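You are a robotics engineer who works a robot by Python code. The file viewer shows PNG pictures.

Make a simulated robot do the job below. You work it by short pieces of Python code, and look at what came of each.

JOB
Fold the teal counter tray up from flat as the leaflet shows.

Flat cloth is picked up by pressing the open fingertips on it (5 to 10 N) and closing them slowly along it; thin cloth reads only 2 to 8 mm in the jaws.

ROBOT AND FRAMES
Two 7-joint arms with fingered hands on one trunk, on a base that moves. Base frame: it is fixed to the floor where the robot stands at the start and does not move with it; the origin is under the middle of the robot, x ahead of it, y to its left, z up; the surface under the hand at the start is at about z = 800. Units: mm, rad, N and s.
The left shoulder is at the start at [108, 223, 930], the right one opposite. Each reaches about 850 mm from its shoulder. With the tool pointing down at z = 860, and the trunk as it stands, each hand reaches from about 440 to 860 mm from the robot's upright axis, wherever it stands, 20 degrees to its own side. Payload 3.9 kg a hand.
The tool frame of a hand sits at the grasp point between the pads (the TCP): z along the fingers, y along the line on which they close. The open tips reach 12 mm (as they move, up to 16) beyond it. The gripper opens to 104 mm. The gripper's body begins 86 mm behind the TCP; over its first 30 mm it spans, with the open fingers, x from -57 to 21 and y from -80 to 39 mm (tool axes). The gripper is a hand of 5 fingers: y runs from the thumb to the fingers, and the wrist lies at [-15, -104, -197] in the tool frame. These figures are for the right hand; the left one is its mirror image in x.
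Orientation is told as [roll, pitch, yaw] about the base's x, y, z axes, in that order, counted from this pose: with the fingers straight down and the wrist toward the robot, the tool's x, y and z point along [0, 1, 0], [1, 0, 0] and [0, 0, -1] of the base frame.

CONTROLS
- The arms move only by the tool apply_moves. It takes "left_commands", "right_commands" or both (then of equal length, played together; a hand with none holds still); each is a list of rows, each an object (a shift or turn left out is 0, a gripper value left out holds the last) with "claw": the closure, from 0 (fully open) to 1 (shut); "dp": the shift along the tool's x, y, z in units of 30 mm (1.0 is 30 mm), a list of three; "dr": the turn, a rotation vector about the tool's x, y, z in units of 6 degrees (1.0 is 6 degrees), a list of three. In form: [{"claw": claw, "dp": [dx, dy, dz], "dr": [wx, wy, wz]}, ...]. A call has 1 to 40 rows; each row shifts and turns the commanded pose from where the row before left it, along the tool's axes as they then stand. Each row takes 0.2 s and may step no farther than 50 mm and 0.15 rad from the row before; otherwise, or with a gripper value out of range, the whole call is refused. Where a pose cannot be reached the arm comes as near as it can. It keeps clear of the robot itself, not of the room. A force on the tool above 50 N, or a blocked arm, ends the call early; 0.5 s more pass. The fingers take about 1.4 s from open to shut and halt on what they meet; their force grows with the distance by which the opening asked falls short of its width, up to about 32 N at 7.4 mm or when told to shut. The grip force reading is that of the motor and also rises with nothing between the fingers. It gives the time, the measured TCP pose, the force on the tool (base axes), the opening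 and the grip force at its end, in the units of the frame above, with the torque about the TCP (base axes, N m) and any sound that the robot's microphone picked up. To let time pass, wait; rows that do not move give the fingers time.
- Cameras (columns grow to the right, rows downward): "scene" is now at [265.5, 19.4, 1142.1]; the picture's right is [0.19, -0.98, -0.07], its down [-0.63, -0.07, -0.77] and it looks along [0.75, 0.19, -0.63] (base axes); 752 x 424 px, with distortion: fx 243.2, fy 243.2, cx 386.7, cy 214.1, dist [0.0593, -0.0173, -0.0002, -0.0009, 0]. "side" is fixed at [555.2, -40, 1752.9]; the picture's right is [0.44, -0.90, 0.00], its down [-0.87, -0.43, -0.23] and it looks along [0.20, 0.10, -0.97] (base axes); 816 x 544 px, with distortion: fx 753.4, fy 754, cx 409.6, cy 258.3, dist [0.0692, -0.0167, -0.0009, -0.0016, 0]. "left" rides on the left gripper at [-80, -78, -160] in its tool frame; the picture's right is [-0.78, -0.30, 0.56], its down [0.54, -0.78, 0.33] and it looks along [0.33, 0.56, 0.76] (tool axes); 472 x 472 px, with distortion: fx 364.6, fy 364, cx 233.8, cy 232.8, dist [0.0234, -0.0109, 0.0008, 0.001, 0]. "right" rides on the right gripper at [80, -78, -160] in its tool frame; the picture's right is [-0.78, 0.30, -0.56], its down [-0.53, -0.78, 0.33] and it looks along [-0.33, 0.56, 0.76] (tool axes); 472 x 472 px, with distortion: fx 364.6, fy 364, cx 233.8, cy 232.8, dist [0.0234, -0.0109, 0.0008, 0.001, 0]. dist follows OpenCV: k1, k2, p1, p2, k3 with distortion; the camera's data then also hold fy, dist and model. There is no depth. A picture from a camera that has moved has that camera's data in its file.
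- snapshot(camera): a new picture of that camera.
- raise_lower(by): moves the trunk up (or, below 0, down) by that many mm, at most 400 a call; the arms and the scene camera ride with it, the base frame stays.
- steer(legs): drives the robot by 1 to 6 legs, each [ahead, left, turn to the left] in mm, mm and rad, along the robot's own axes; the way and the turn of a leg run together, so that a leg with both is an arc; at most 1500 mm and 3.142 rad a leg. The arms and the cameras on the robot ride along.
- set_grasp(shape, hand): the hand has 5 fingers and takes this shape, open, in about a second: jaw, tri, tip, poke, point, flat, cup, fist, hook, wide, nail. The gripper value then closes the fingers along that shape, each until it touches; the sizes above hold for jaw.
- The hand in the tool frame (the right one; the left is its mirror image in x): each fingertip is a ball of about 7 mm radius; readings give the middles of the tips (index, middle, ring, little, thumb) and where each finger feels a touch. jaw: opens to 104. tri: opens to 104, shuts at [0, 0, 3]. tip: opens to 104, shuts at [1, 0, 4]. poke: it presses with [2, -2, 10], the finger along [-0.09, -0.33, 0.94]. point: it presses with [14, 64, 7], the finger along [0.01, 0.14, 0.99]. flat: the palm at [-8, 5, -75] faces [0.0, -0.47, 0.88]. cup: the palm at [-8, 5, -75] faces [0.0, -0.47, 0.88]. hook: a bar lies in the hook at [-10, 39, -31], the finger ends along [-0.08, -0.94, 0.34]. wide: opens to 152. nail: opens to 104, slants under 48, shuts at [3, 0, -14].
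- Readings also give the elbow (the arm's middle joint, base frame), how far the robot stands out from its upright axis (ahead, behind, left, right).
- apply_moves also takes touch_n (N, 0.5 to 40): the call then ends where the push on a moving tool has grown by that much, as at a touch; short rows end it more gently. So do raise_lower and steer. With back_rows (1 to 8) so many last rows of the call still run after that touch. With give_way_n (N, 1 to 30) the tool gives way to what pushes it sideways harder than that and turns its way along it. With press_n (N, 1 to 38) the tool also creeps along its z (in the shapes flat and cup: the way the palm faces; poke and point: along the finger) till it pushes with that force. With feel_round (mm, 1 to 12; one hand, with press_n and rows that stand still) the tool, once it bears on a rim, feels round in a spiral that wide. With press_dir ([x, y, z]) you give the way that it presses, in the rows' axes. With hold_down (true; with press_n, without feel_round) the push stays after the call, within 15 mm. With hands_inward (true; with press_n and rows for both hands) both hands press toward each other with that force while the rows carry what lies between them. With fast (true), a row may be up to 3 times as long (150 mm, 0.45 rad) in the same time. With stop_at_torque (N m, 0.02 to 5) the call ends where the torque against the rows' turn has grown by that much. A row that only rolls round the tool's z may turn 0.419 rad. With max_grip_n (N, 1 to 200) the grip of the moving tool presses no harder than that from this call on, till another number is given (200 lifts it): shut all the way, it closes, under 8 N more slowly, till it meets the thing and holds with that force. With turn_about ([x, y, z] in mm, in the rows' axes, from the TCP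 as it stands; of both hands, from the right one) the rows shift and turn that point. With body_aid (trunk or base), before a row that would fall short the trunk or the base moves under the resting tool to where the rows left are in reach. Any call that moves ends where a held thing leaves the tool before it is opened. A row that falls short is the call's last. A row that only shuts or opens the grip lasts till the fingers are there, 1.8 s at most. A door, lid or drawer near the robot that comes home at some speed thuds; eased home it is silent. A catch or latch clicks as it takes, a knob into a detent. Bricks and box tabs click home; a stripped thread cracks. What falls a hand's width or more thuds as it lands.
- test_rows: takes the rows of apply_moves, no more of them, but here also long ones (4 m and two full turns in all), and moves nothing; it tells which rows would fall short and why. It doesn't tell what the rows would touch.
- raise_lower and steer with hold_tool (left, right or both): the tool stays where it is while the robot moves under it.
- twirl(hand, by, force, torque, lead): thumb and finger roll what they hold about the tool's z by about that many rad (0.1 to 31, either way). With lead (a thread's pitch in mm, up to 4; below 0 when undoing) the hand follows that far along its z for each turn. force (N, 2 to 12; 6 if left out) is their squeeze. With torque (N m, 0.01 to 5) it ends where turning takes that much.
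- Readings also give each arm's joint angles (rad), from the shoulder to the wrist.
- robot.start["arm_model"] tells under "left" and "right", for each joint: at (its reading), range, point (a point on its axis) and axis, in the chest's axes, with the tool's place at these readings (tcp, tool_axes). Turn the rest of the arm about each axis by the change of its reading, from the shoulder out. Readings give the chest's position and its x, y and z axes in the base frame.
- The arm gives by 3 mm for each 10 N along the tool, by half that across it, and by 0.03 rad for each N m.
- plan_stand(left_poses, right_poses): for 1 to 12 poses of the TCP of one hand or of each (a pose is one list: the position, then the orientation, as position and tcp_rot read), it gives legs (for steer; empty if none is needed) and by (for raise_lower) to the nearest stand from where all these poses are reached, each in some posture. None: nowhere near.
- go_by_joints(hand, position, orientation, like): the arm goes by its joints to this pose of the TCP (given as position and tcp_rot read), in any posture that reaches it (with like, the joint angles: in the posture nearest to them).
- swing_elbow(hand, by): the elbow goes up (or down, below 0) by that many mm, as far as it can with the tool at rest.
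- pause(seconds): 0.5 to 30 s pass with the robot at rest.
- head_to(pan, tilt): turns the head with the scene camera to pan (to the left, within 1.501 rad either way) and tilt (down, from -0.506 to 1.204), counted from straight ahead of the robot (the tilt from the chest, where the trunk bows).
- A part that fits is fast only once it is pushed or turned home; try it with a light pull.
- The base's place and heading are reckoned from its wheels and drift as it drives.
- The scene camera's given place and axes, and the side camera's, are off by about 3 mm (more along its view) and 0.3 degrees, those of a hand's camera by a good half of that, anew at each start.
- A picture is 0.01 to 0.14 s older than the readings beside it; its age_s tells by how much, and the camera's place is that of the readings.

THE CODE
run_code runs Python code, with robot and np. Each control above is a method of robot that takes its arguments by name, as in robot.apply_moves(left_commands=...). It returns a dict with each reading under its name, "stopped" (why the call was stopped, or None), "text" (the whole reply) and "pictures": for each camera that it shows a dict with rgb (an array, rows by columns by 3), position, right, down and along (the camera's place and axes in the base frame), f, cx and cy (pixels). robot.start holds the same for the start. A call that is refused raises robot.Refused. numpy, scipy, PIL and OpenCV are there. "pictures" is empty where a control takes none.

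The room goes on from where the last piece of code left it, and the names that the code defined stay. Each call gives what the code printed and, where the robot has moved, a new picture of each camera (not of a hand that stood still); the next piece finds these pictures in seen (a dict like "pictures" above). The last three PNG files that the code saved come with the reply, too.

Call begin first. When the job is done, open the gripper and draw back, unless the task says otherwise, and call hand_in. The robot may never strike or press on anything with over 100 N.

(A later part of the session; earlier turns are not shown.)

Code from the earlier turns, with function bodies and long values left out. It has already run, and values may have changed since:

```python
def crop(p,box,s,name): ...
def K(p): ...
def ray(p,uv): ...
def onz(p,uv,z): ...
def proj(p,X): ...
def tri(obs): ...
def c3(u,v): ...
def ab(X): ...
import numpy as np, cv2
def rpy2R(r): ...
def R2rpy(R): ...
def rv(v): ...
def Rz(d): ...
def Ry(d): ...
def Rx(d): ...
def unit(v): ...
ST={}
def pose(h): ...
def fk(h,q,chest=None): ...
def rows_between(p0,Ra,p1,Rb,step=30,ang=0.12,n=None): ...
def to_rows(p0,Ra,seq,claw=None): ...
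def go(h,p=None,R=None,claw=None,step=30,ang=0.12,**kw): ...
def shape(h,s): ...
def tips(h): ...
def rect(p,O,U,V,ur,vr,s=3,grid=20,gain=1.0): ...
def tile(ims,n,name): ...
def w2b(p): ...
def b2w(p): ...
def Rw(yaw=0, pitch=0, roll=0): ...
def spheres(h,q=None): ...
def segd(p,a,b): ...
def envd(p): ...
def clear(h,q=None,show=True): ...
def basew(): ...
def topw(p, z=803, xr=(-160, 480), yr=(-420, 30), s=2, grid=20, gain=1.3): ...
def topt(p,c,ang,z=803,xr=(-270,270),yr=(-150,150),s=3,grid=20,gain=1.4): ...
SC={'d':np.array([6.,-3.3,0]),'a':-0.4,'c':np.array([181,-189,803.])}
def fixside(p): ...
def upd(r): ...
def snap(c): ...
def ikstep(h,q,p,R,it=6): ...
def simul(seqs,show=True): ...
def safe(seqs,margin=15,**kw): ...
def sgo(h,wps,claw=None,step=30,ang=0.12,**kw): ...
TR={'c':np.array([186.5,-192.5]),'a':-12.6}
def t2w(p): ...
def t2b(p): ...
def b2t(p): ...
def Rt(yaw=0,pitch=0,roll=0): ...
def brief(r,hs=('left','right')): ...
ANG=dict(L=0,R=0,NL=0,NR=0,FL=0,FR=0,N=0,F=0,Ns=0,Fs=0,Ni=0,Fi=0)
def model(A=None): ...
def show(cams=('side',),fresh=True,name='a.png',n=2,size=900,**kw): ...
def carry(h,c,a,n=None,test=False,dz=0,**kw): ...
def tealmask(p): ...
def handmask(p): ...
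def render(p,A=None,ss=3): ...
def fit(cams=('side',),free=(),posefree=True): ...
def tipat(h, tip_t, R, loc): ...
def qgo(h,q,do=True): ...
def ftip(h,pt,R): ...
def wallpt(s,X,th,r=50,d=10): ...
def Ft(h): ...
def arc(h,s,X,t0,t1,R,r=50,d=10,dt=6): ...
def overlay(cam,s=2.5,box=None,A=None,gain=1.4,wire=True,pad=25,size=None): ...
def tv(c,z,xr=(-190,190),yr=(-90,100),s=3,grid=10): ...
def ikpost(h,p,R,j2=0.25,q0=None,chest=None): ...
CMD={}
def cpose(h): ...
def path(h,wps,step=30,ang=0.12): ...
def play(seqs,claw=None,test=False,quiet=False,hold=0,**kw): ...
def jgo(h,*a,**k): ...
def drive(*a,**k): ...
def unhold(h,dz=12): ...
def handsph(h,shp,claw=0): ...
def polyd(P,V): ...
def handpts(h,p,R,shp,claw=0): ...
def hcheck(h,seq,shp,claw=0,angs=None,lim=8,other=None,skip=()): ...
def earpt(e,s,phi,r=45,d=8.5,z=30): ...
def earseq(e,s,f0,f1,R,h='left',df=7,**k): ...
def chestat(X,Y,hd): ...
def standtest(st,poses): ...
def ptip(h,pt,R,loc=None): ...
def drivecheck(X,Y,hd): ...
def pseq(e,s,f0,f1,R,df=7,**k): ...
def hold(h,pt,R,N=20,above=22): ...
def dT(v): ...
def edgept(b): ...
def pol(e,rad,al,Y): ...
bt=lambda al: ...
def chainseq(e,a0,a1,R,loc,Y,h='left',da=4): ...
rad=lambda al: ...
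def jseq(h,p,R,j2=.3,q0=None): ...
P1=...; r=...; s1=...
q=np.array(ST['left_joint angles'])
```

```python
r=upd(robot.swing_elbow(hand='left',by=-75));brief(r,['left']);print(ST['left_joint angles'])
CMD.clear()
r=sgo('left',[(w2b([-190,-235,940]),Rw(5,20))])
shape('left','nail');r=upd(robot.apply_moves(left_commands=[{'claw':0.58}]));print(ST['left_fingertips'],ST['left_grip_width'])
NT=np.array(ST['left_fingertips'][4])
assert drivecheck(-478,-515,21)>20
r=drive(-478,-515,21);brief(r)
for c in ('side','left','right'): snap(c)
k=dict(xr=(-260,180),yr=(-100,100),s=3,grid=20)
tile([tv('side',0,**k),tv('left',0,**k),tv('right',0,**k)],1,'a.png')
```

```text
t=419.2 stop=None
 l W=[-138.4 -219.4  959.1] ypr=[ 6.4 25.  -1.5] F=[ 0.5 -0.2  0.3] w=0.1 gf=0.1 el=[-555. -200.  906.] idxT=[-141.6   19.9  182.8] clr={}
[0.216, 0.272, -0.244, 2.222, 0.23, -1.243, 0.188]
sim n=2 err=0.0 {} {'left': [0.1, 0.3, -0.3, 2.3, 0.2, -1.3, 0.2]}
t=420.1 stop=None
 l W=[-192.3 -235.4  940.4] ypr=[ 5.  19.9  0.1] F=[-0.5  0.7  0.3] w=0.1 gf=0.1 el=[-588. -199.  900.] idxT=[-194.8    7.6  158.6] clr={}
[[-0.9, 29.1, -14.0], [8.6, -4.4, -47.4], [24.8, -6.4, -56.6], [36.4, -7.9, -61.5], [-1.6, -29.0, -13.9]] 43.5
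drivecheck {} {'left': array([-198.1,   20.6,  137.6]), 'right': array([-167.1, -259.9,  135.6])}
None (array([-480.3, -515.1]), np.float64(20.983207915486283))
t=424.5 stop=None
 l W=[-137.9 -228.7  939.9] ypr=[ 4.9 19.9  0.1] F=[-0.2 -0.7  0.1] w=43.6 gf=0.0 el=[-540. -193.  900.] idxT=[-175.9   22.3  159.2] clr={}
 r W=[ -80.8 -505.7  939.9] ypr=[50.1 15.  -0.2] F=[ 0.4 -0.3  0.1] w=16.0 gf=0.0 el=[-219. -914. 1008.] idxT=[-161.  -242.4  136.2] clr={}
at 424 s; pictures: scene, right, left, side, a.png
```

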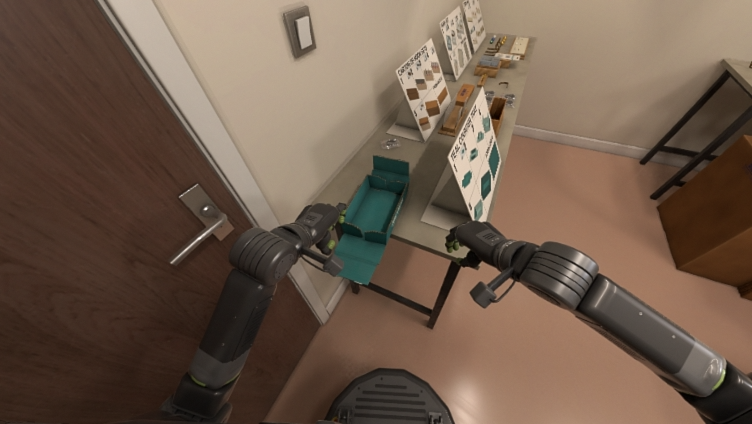

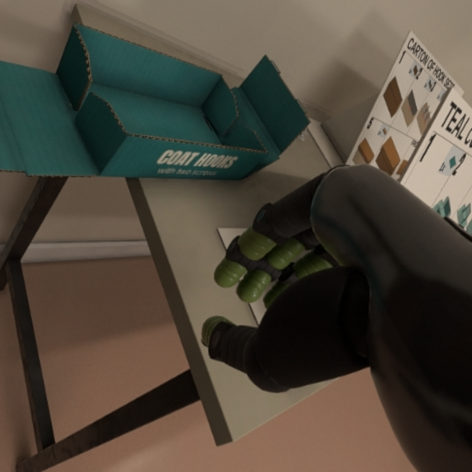

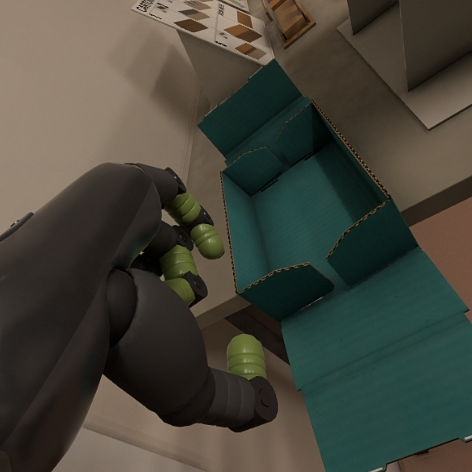

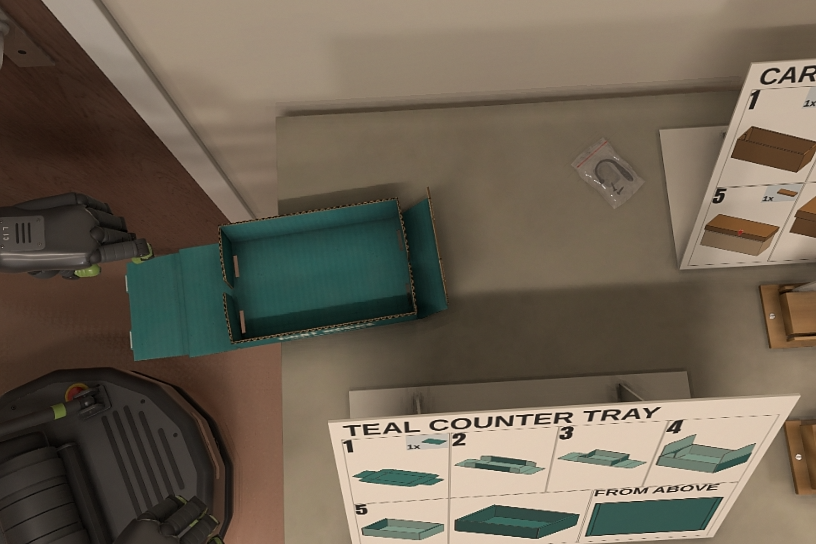

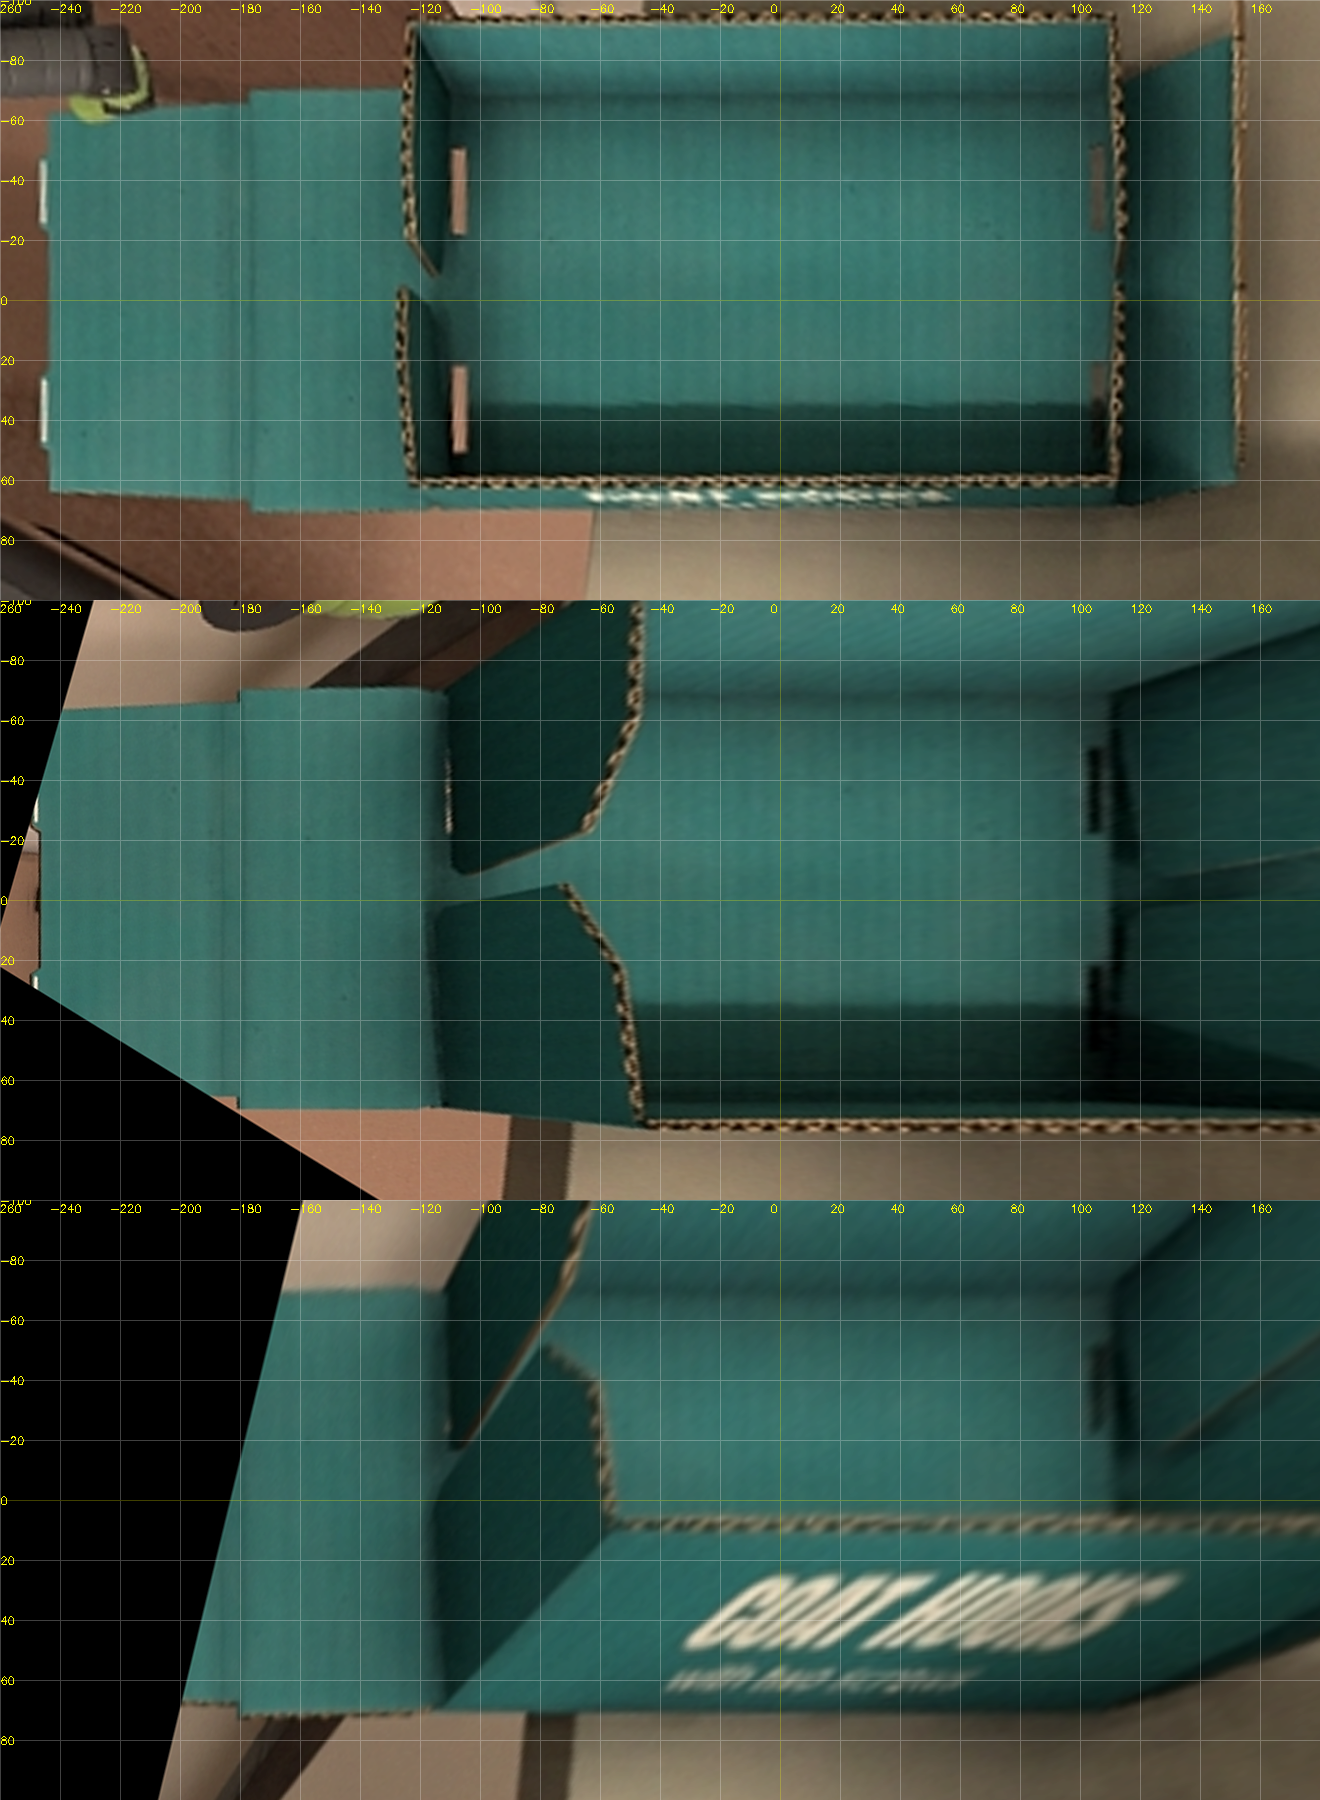

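```python
SC['d']=SC['d']+np.array([-2.5,-0.2,0]);TR['c']=TR['c']+[-2.5,-0.2]
RT=Rt(-3,27)
seq=path('left',[ptip('left',[-265,10,60],RT,NT),ptip('left',[-265,10,-13],RT,NT),ptip('left',[-237,10,-13],RT,NT)],step=15)
hcheck('left',seq,'nail')
r=safe({'left':seq[:-2]})
RH=Rt(66,3)
seq=path('right',[(t2b([-80,-130,120]),RH),(t2b([-30,0,110]),RH),(t2b([10,8,100]),RH),(t2b([10,8,30]),RH)]);hcheck('right',seq,'jaw',.85)
r=safe({'right':seq})
hold('right',(10,8),RH,14)
snap('side');fit();snap('left');snap('right')
rad=lambda al: np.interp(al,[-6,5,25,55,75,110],[126,125,118,114,111,110])
als=np.arange(-5,106,5.)
seq=[ptip('left',pol(-1,rad(x),x,10),RT,NT) for x in als]
bt=lambda al: np.interp(al,[-5,20,55,105],[0,28,40,48])
hcheck('left',seq,'nail',angs=[{'N':max(0,x+4-bt(x)*.42),'Ns':bt(x)/2,'Ni':bt(x)/2} for x in als],other=('right',*pose('right'),'jaw',.85));simul({'left':path('left',[seq[0]])+seq})
tile([overlay('side',size=900),overlay('left',size=600),overlay('right',size=600)],3,'a.png')
```

```text
hcheck {'Ni:i3': (6.0, 12), 'Ni:t3': (1.4, 12), 'Ns:i3': (6.2, 12), 'Ni:t2': (3.3, 12)}
sim n=11 err=0.0 {} {'left': [-0.3, 0.3, -0.3, 2.1, 0.1, -0.6, 0.1]}
t=427.8 stop=None
 l W=[-174.6 -245.5  790.8] ypr=[ 2.5 26.9 -0.3] F=[0.3 1.2 0.1] w=43.6 gf=0.1 el=[-661. -233.  910.] idxT=[-214.6    8.2   12.6] clr={}
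hcheck {}
sim n=16 err=0.0 {'r-leaf': (17, 'fore', 13)} {'right': [1.0, -0.1, -0.9, 0.7, 1.0, -0.9, -0.4]}
t=432.1 stop=None
 r W=[  70.5 -225.2  834.4] ypr=[71.1  3.1  0.1] F=[-0.3 -0.2 -0.8] w=16.0 gf=0.1 el=[-127. -586. 1054.] idxT=[12.1 23.8 27.6] clr={'leaf': (23, 'fore')}
t=435.8 stop=None
 r W=[  70.5 -223.   816.5] ypr=[71.2  3.   0. ] F=[ 0.4 -1.8 14.1] w=16.5 gf=0.1 el=[-125. -576. 1064.] idxT=[12.3 26.1  9.7] clr={'leaf': (29, 'fore')} touch=[None, None, None, None, [3.1, -18.3, 12.1]]
fit 12328 [  57.2 -233.7] 5.4 {}
hcheck {'Ns:i3': (6.7, 0), 'Ni:i3': (6.5, 0), 'Ni:t2': (2.7, 0), 'Ni:t3': (-2.0, 16), 'other': (5.2, 18, 'palm', 'cam')}
sim n=24 err=0.2 {'self': (-8, 'palm/cam', 20)} {'left': [0.4, 0.2, -0.4, 1.8, 0.2, -1.0, 0.1]}
at 436 s; pictures: scene, right, left, side
```

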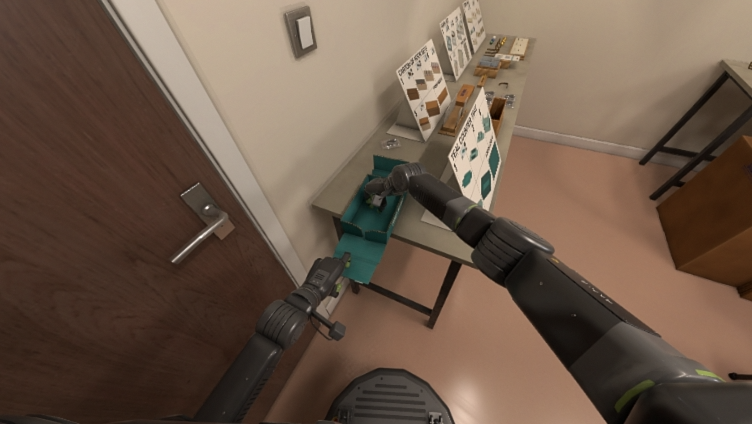

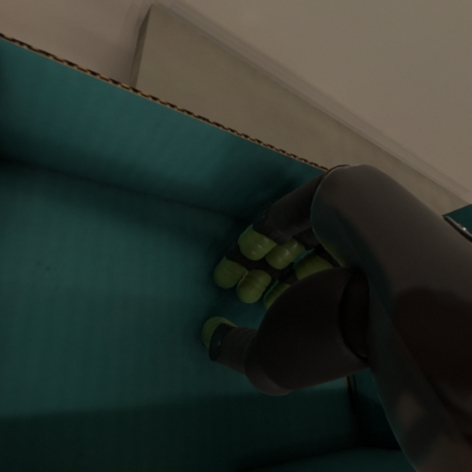

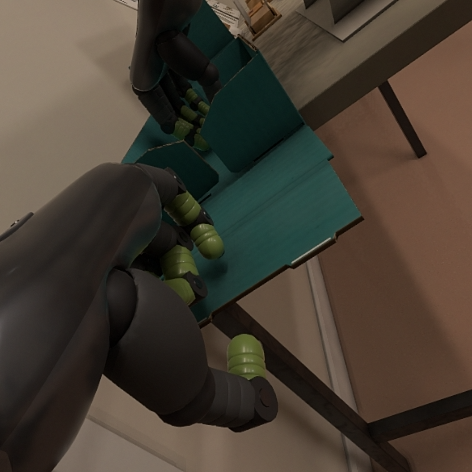

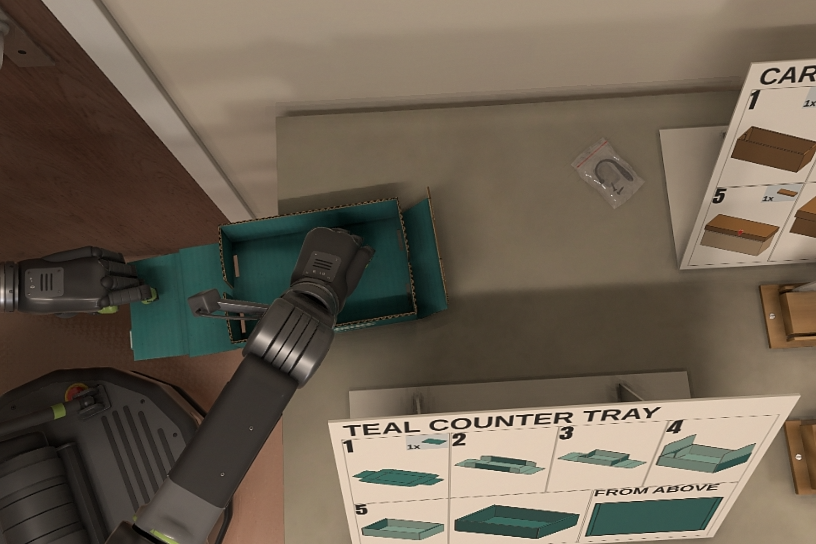

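```python
import inspect,glob
show(('side','scene','left','right'),size=800)
print(TR,ANG,SC)
for h in ('left','right'): print(h,b2t(pose(h)[0]),[np.round(b2t(t),1) for t in tips(h)],ST[h+'_joint angles'])
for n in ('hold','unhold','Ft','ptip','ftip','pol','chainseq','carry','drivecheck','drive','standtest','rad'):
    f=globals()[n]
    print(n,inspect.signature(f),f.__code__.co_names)
print(NT,ST.keys())
```

```text
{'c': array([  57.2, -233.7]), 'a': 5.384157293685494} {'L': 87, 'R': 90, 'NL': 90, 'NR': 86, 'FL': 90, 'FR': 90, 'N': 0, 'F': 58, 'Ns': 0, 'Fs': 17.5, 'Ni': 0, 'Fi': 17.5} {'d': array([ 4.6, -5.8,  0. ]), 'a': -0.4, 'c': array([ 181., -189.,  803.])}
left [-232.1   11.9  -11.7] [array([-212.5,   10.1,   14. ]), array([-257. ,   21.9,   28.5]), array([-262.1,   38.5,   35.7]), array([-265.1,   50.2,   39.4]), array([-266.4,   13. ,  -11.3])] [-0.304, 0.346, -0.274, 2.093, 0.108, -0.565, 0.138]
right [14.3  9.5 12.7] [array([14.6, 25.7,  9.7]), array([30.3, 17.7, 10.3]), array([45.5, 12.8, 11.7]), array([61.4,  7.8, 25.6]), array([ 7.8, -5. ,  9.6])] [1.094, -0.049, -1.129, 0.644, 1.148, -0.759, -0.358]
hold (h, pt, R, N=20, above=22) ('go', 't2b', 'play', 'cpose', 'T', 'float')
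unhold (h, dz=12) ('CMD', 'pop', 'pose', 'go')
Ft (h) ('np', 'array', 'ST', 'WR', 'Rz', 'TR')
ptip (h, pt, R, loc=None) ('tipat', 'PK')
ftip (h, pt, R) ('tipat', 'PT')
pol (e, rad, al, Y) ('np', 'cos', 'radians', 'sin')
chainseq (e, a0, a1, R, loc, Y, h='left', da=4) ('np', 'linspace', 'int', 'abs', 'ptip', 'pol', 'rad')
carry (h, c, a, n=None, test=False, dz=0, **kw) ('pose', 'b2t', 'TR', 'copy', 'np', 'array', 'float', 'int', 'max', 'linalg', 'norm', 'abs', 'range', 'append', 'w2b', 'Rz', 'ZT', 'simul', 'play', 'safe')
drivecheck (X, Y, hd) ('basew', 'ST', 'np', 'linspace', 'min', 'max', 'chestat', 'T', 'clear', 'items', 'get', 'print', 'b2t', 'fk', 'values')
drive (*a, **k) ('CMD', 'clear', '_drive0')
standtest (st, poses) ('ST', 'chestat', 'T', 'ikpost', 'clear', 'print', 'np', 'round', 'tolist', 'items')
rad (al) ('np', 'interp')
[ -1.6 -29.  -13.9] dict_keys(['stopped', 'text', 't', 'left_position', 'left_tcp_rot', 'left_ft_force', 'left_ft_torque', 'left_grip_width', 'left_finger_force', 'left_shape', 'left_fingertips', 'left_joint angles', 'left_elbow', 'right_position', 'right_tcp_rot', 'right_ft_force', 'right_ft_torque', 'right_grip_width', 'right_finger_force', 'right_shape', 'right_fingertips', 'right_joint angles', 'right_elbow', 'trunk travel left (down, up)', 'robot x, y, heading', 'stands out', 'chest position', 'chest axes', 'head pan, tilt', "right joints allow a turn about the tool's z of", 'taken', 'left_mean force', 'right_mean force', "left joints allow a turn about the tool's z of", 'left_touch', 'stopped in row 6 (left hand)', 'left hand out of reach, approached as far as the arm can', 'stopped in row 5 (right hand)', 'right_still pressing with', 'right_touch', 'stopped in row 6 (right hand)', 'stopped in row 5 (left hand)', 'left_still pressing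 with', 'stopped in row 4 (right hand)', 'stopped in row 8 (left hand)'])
at 436 s; pictures: a.png
```

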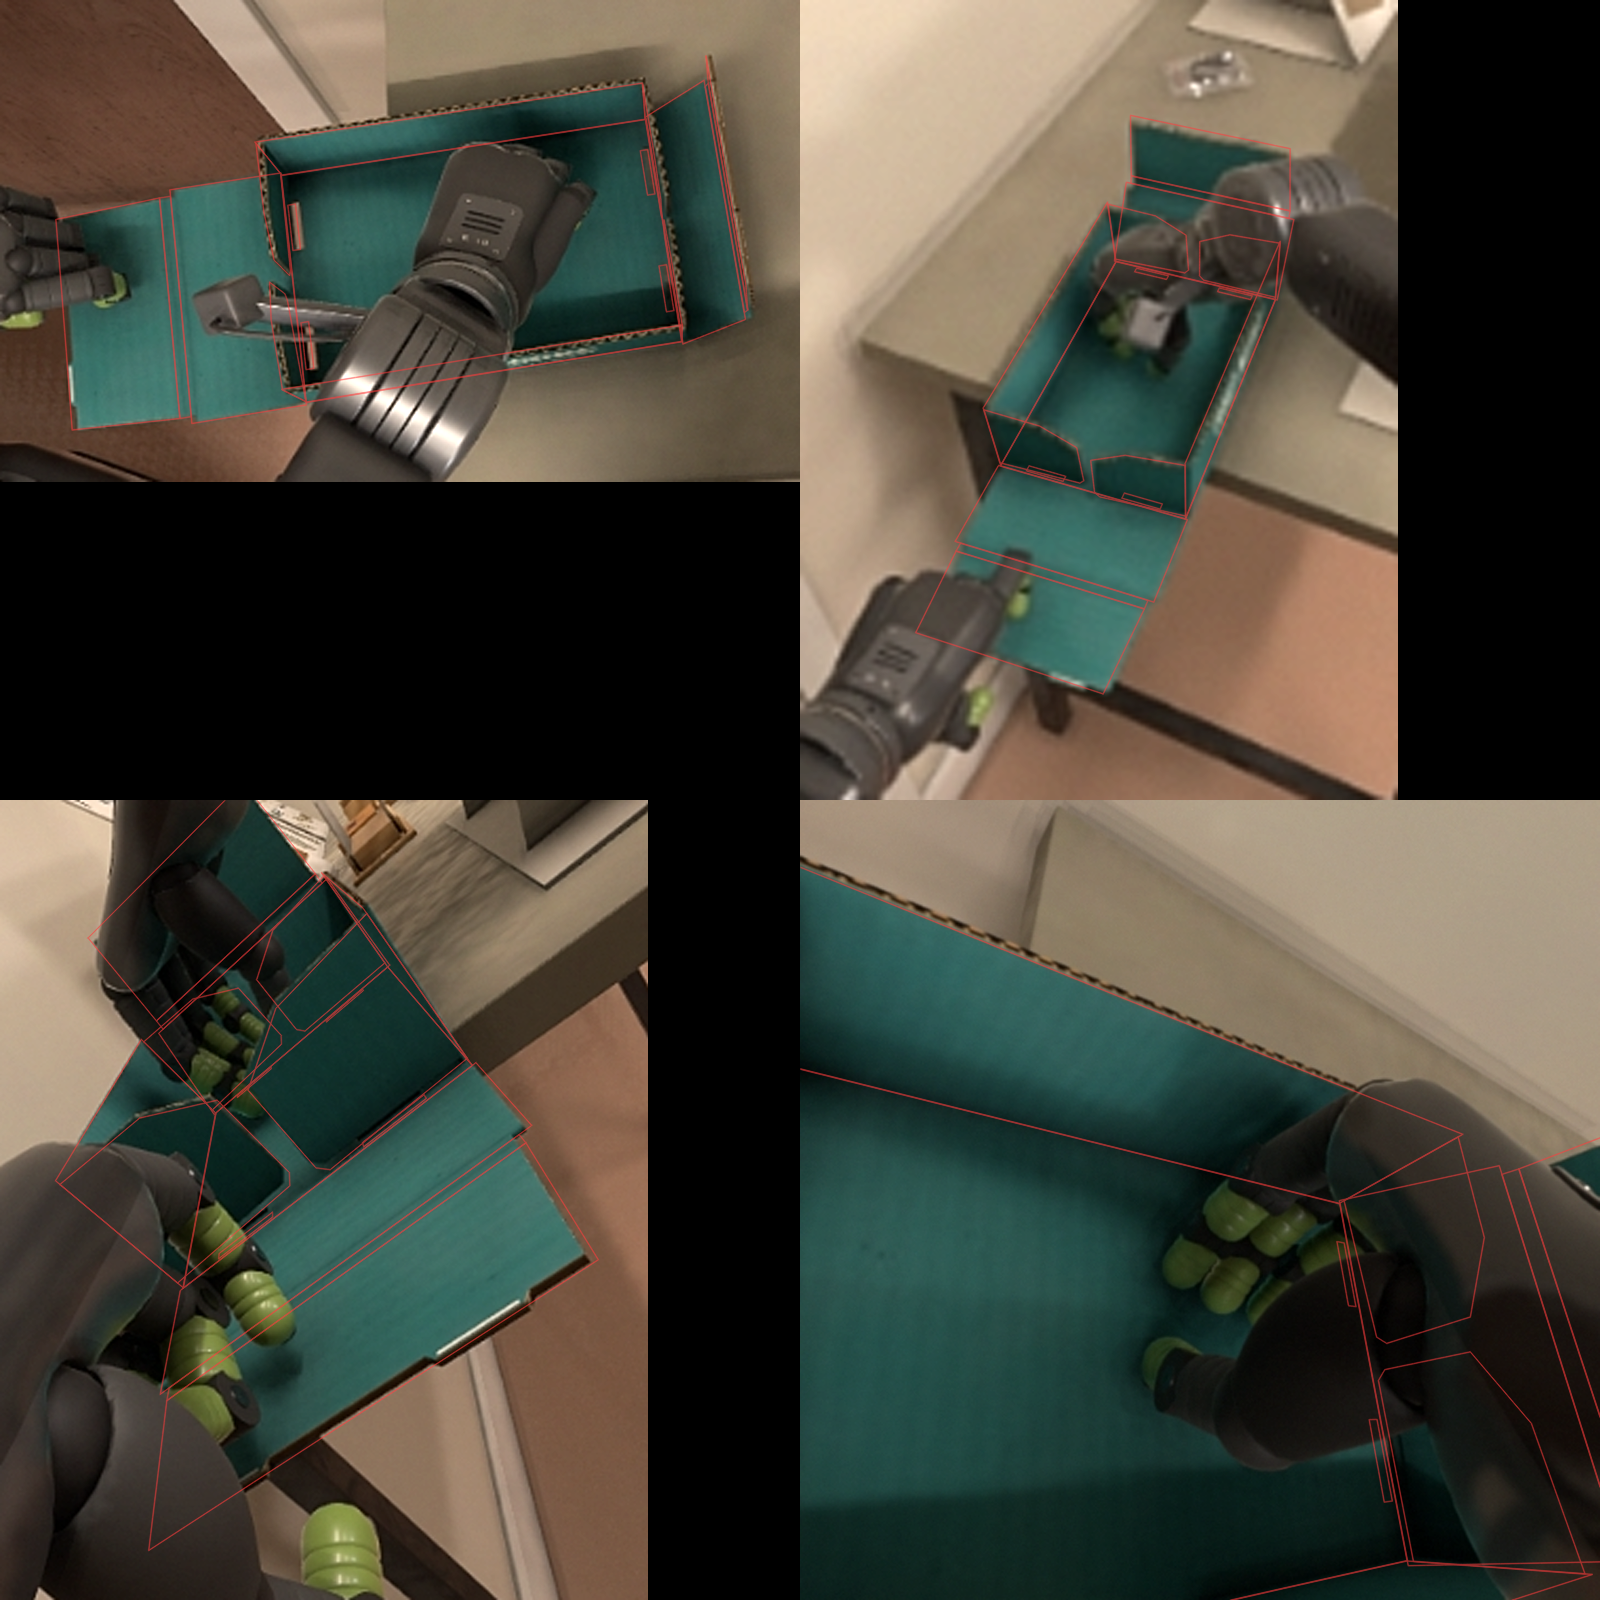

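```python
print([rad(a) for a in (-5,5,25,55,75,90,105)], pol(-1,120,30,10))
oth=('right',*pose('right'),'jaw',.85)
for Y,yaw in ((30,-3),(40,-3),(35,-8),(35,3),(30,8)):
    R=Rt(yaw,27)
    seq=chainseq(-1,-5,102,R,NT,Y)
    print(Y,yaw);hcheck('left',seq,'nail',other=oth,lim=-100);simul({'left':seq})
```

```text
[np.float64(125.9090909090909), np.float64(125.0), np.float64(118.0), np.float64(114.0), np.float64(111.0), np.float64(110.57142857142857), np.float64(110.14285714285714)] [np.float64(-214.92304845413264), 10, np.float64(58.49999999999999)]
30 -3
hcheck {'other': (24.3, 22, 'palm', 'cam')}
sim n=27 err=0.1 {'self': (12, 'palm/cam', 23)} {'left': [0.4, 0.3, -0.4, 1.8, 0.3, -0.9, 0.1]}
40 -3
hcheck {'other': (33.9, 21, 'palm', 'cam')}
sim n=27 err=0.1 {'l-handle': (79, 'fore', 24), 'self': (22, 'palm/cam', 23)} {'left': [0.4, 0.3, -0.4, 1.8, 0.3, -0.9, 0.1]}
35 -8
hcheck {'other': (27.0, 18, 'i1', 'cam')}
sim n=27 err=0.1 {'l-handle': (63, 'fore', 22), 'self': (16, 'palm/cam', 22)} {'left': [0.4, 0.4, -0.4, 1.8, 0.4, -0.9, 0.1]}
35 3
hcheck {'other': (29.3, 26, 'palm', 'cam')}
sim n=27 err=0.1 {'self': (18, 'palm/cam', 23)} {'left': [0.3, 0.2, -0.3, 1.8, 0.1, -1.0, 0.1]}
30 8
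hcheck {'other': (23.4, 26, 'palm', 'cam')}
sim n=27 err=0.1 {'self': (14, 'palm/cam', 24)} {'left': [0.3, 0.0, -0.2, 1.9, -0.0, -1.0, 0.1]}
at 436 s; pictures: none, as the robot has not moved
```

```python
RT=Rt(-2,27);YN=38
r=sgo('left',[ptip('left',(-260,YN,-15),RT,NT)],step=15)
r=sgo('left',[ptip('left',(-236,YN,-15),RT,NT)],step=6,touch_n=4)
print(b2t(tips('left')[4]),Ft('left'))
if not r['stopped']:
    seq=chainseq(-1,-5,35,RT,NT,YN)
    r=safe({'left':seq},touch_n=6)
    print(b2t(tips('left')[4]),Ft('left'))
ANG['N']=38
show(('side','scene','left'),size=800,n=3)
```

```text
sim n=2 err=0.0 {} {'left': [-0.3, 0.4, -0.2, 2.1, 0.2, -0.5, 0.1]}
t=437.1 stop=None
 l W=[-174.  -216.1  789. ] ypr=[ 3.5 27.  -0.5] F=[-0.2  0.4 -0.3] w=43.6 gf=0.1 el=[-661. -212.  913.] idxT=[-208.9   37.8   10.9] clr={}
sim n=4 err=0.1 {} {'left': [-0.2, 0.4, -0.3, 2.0, 0.2, -0.6, 0.1]}
t=438.6 stop=None
 l W=[-150.3 -214.1  788.1] ypr=[ 3.6 27.1 -0.3] F=[ 0.4  0.7 -0.4] w=43.6 gf=0.0 el=[-635. -210.  908.] idxT=[-185.2   37.6   10. ] clr={}
[-239.1   39.5  -15.4] [ 0.5  0.7 -0.4]
sim n=11 err=0.2 {'self': (68, 'palm/cam', 10)} {'left': [-0.0, 0.4, -0.3, 2.1, 0.2, -0.8, 0.2]}
t=442.6 stop=None
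 l W=[-122.  -210.5  870.5] ypr=[ 3.6 27.1 -0.3] F=[-1.3  0.2 -0.7] w=44.0 gf=0.1 el=[-589. -190.  904.] idxT=[-156.7   38.5   92.4] clr={} touch=[None, None, None, None, [-0.7, -22.9, -16.2]]
[-209.3   39.8   67.3] [-1.3  0.3 -0.7]
at 443 s; pictures: scene, left, side
```

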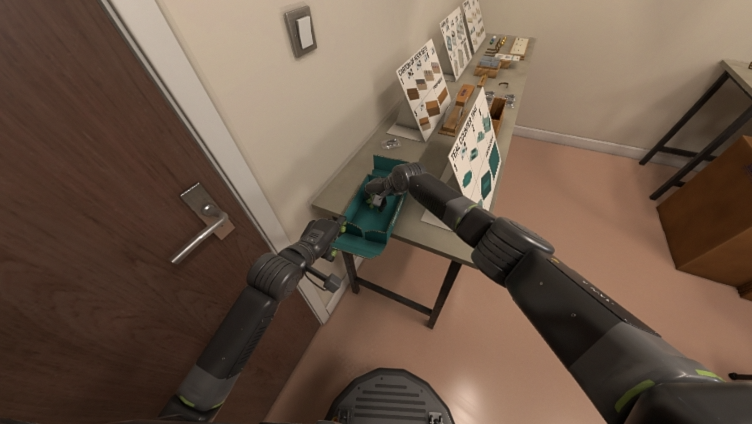

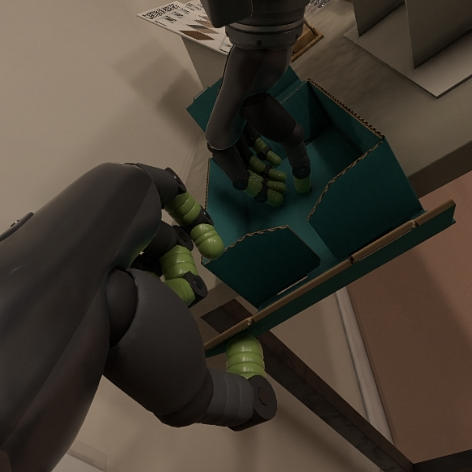

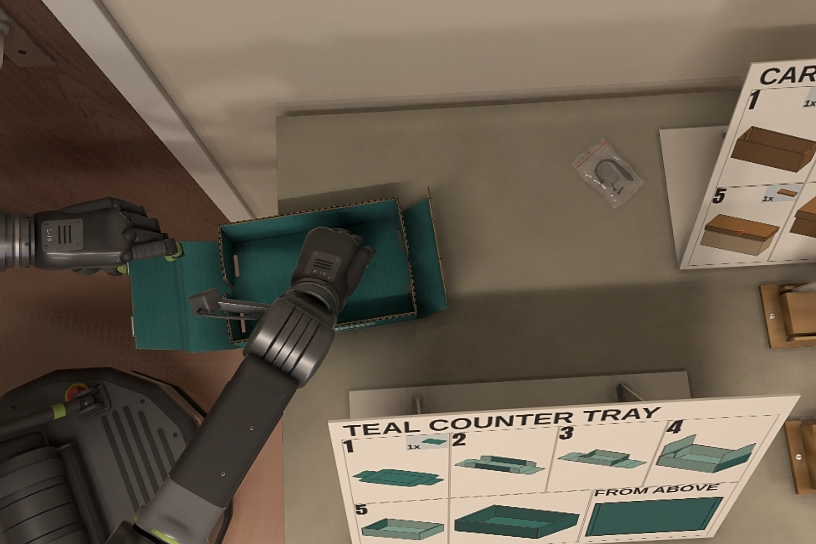

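```python
ANG.update(N=30,Ns=10,Ni=10)
fit(('side','left','scene'),('N','Ns'),posefree=False)
seq=chainseq(-1,35,70,RT,NT,YN)
r=safe({'left':seq},touch_n=6)
print(b2t(tips('left')[4]),Ft('left'))
ANG['N']+=32
fit(('side','left','scene'),('N','Ns'),posefree=False)
show(('side','scene','left'),fresh=False,size=650,n=3)
```

```text
fit 22160 [  57.2 -233.7] 5.4 {'N': 32.2, 'Ns': 4.7}
sim n=9 err=0.2 {'self': (29, 'palm/cam', 8)} {'left': [0.2, 0.3, -0.3, 2.0, 0.2, -1.0, 0.2]}
t=445.8 stop=None
 l W=[ -63.8 -206.6  908.4] ypr=[ 3.5 26.9 -0.4] F=[-1.3 -0.7 -0.2] w=43.6 gf=0.1 el=[-520. -179.  904.] idxT=[-98.4  36.9 130.3] clr={} touch=[None, None, None, None, [2.2, -24.7, -6.2]]
[-151.8   38.7  104.3] [-1.4 -0.6 -0.2]
fit 22230 [  57.2 -233.7] 5.4 {'N': 32.4, 'Ns': 0.6}
at 446 s; pictures: scene, left, side, a.png
```

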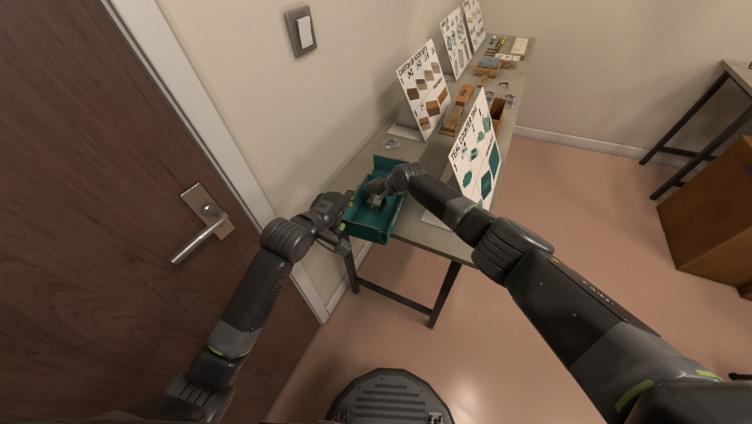

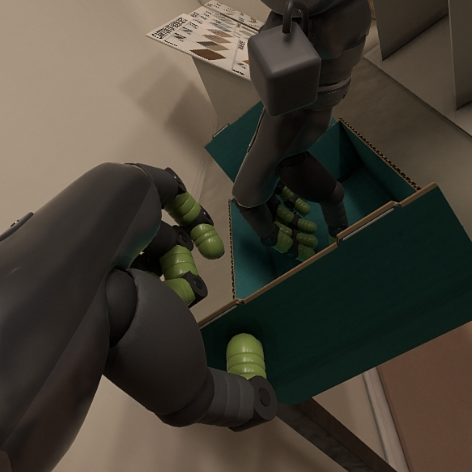

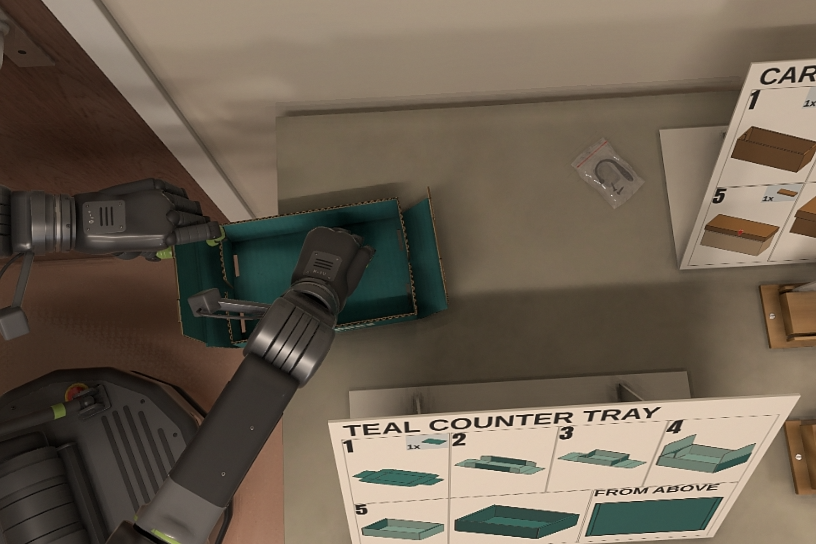

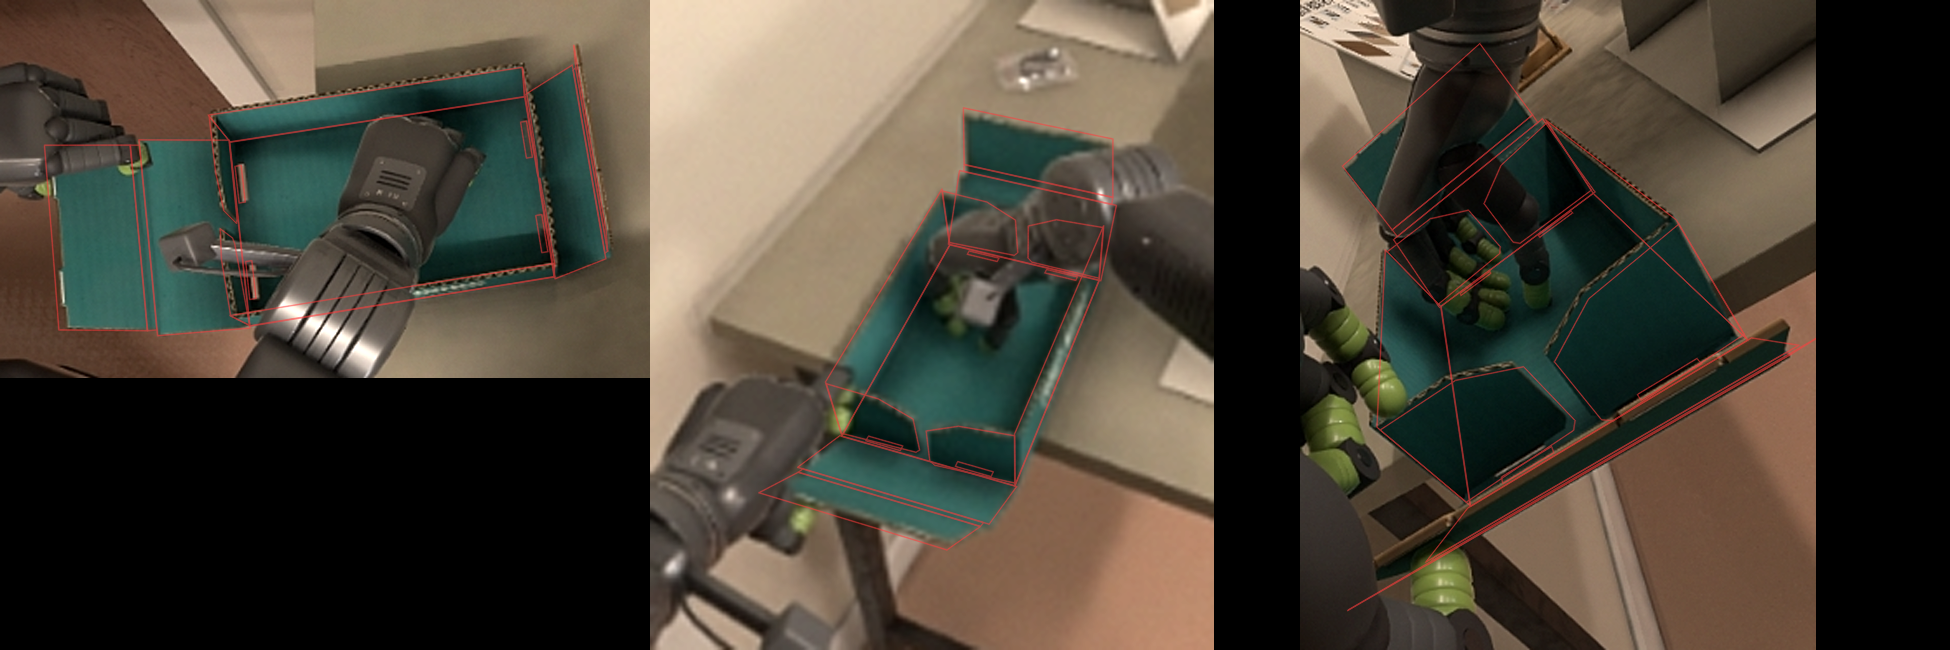

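```python
for c in ('side','scene','left'): snap(c)
ANG.update(N=58,Ns=15,Ni=15)
fit(('side','left','scene'),('N','Ns','Ni'),posefree=False)
show(('side','scene','left'),fresh=False,size=650,n=3)
p,R=pose('right');print('rcam',b2t(p+R@[80,-78,-160]))
print(model()['Ni'])
```

```text
fit 23779 [  57.2 -233.7] 5.4 {'N': 58.8, 'Ns': 15.1, 'Ni': 18.7}
rcam [-93.7 -37.6 165.8]
[[-147.   -66.5   62.7]
 [-147.    66.5   62.7]
 [-144.2   63.   123.6]
 [-144.2  -63.   123.6]]
at 446 s; pictures: a.png
```

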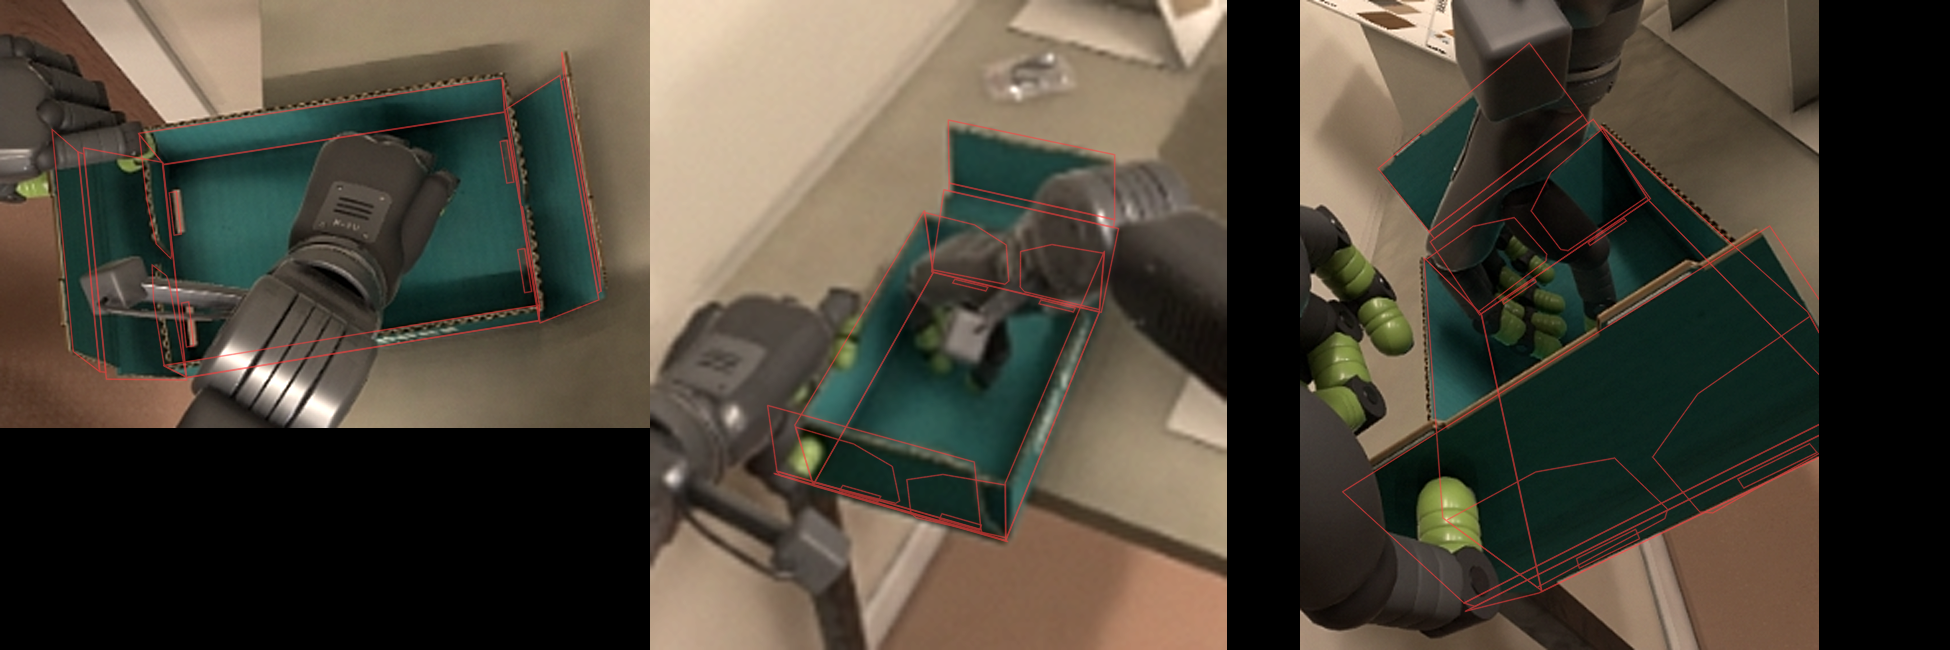

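```python
seq=chainseq(-1,70,102,RT,NT,YN)
r=safe({'left':seq},touch_n=5)
print(b2t(tips('left')[4]),Ft('left'))
for c in ('side','scene','left','right'): snap(c)
ANG.update(N=84,Ns=22,Ni=22)
fit(('side','left','scene'),('N','Ns','Ni'),posefree=False)
show(('side','scene','left'),fresh=False,size=650,n=3)
```

```text
sim n=9 err=0.2 {'self': (19, 'palm/cam', 4)} {'left': [0.4, 0.3, -0.3, 1.8, 0.2, -0.9, 0.1]}
t=448.8 stop=None
 l W=[  -2.6 -198.4  910.9] ypr=[ 3.5 26.9 -0.3] F=[-2.1  1.   1.5] w=43.6 gf=0.1 el=[-461. -182.  917.] idxT=[-36.6  39.3 132.8] clr={} touch=[None, None, None, None, [2.0, -25.7, -7.2]]
[-90.   41.  106.8] [-2.   1.2  1.5]
fit 24082 [  57.2 -233.7] 5.4 {'N': 90.9, 'Ns': 21.0, 'Ni': 24.1}
at 449 s; pictures: scene, left, side, a.png
```

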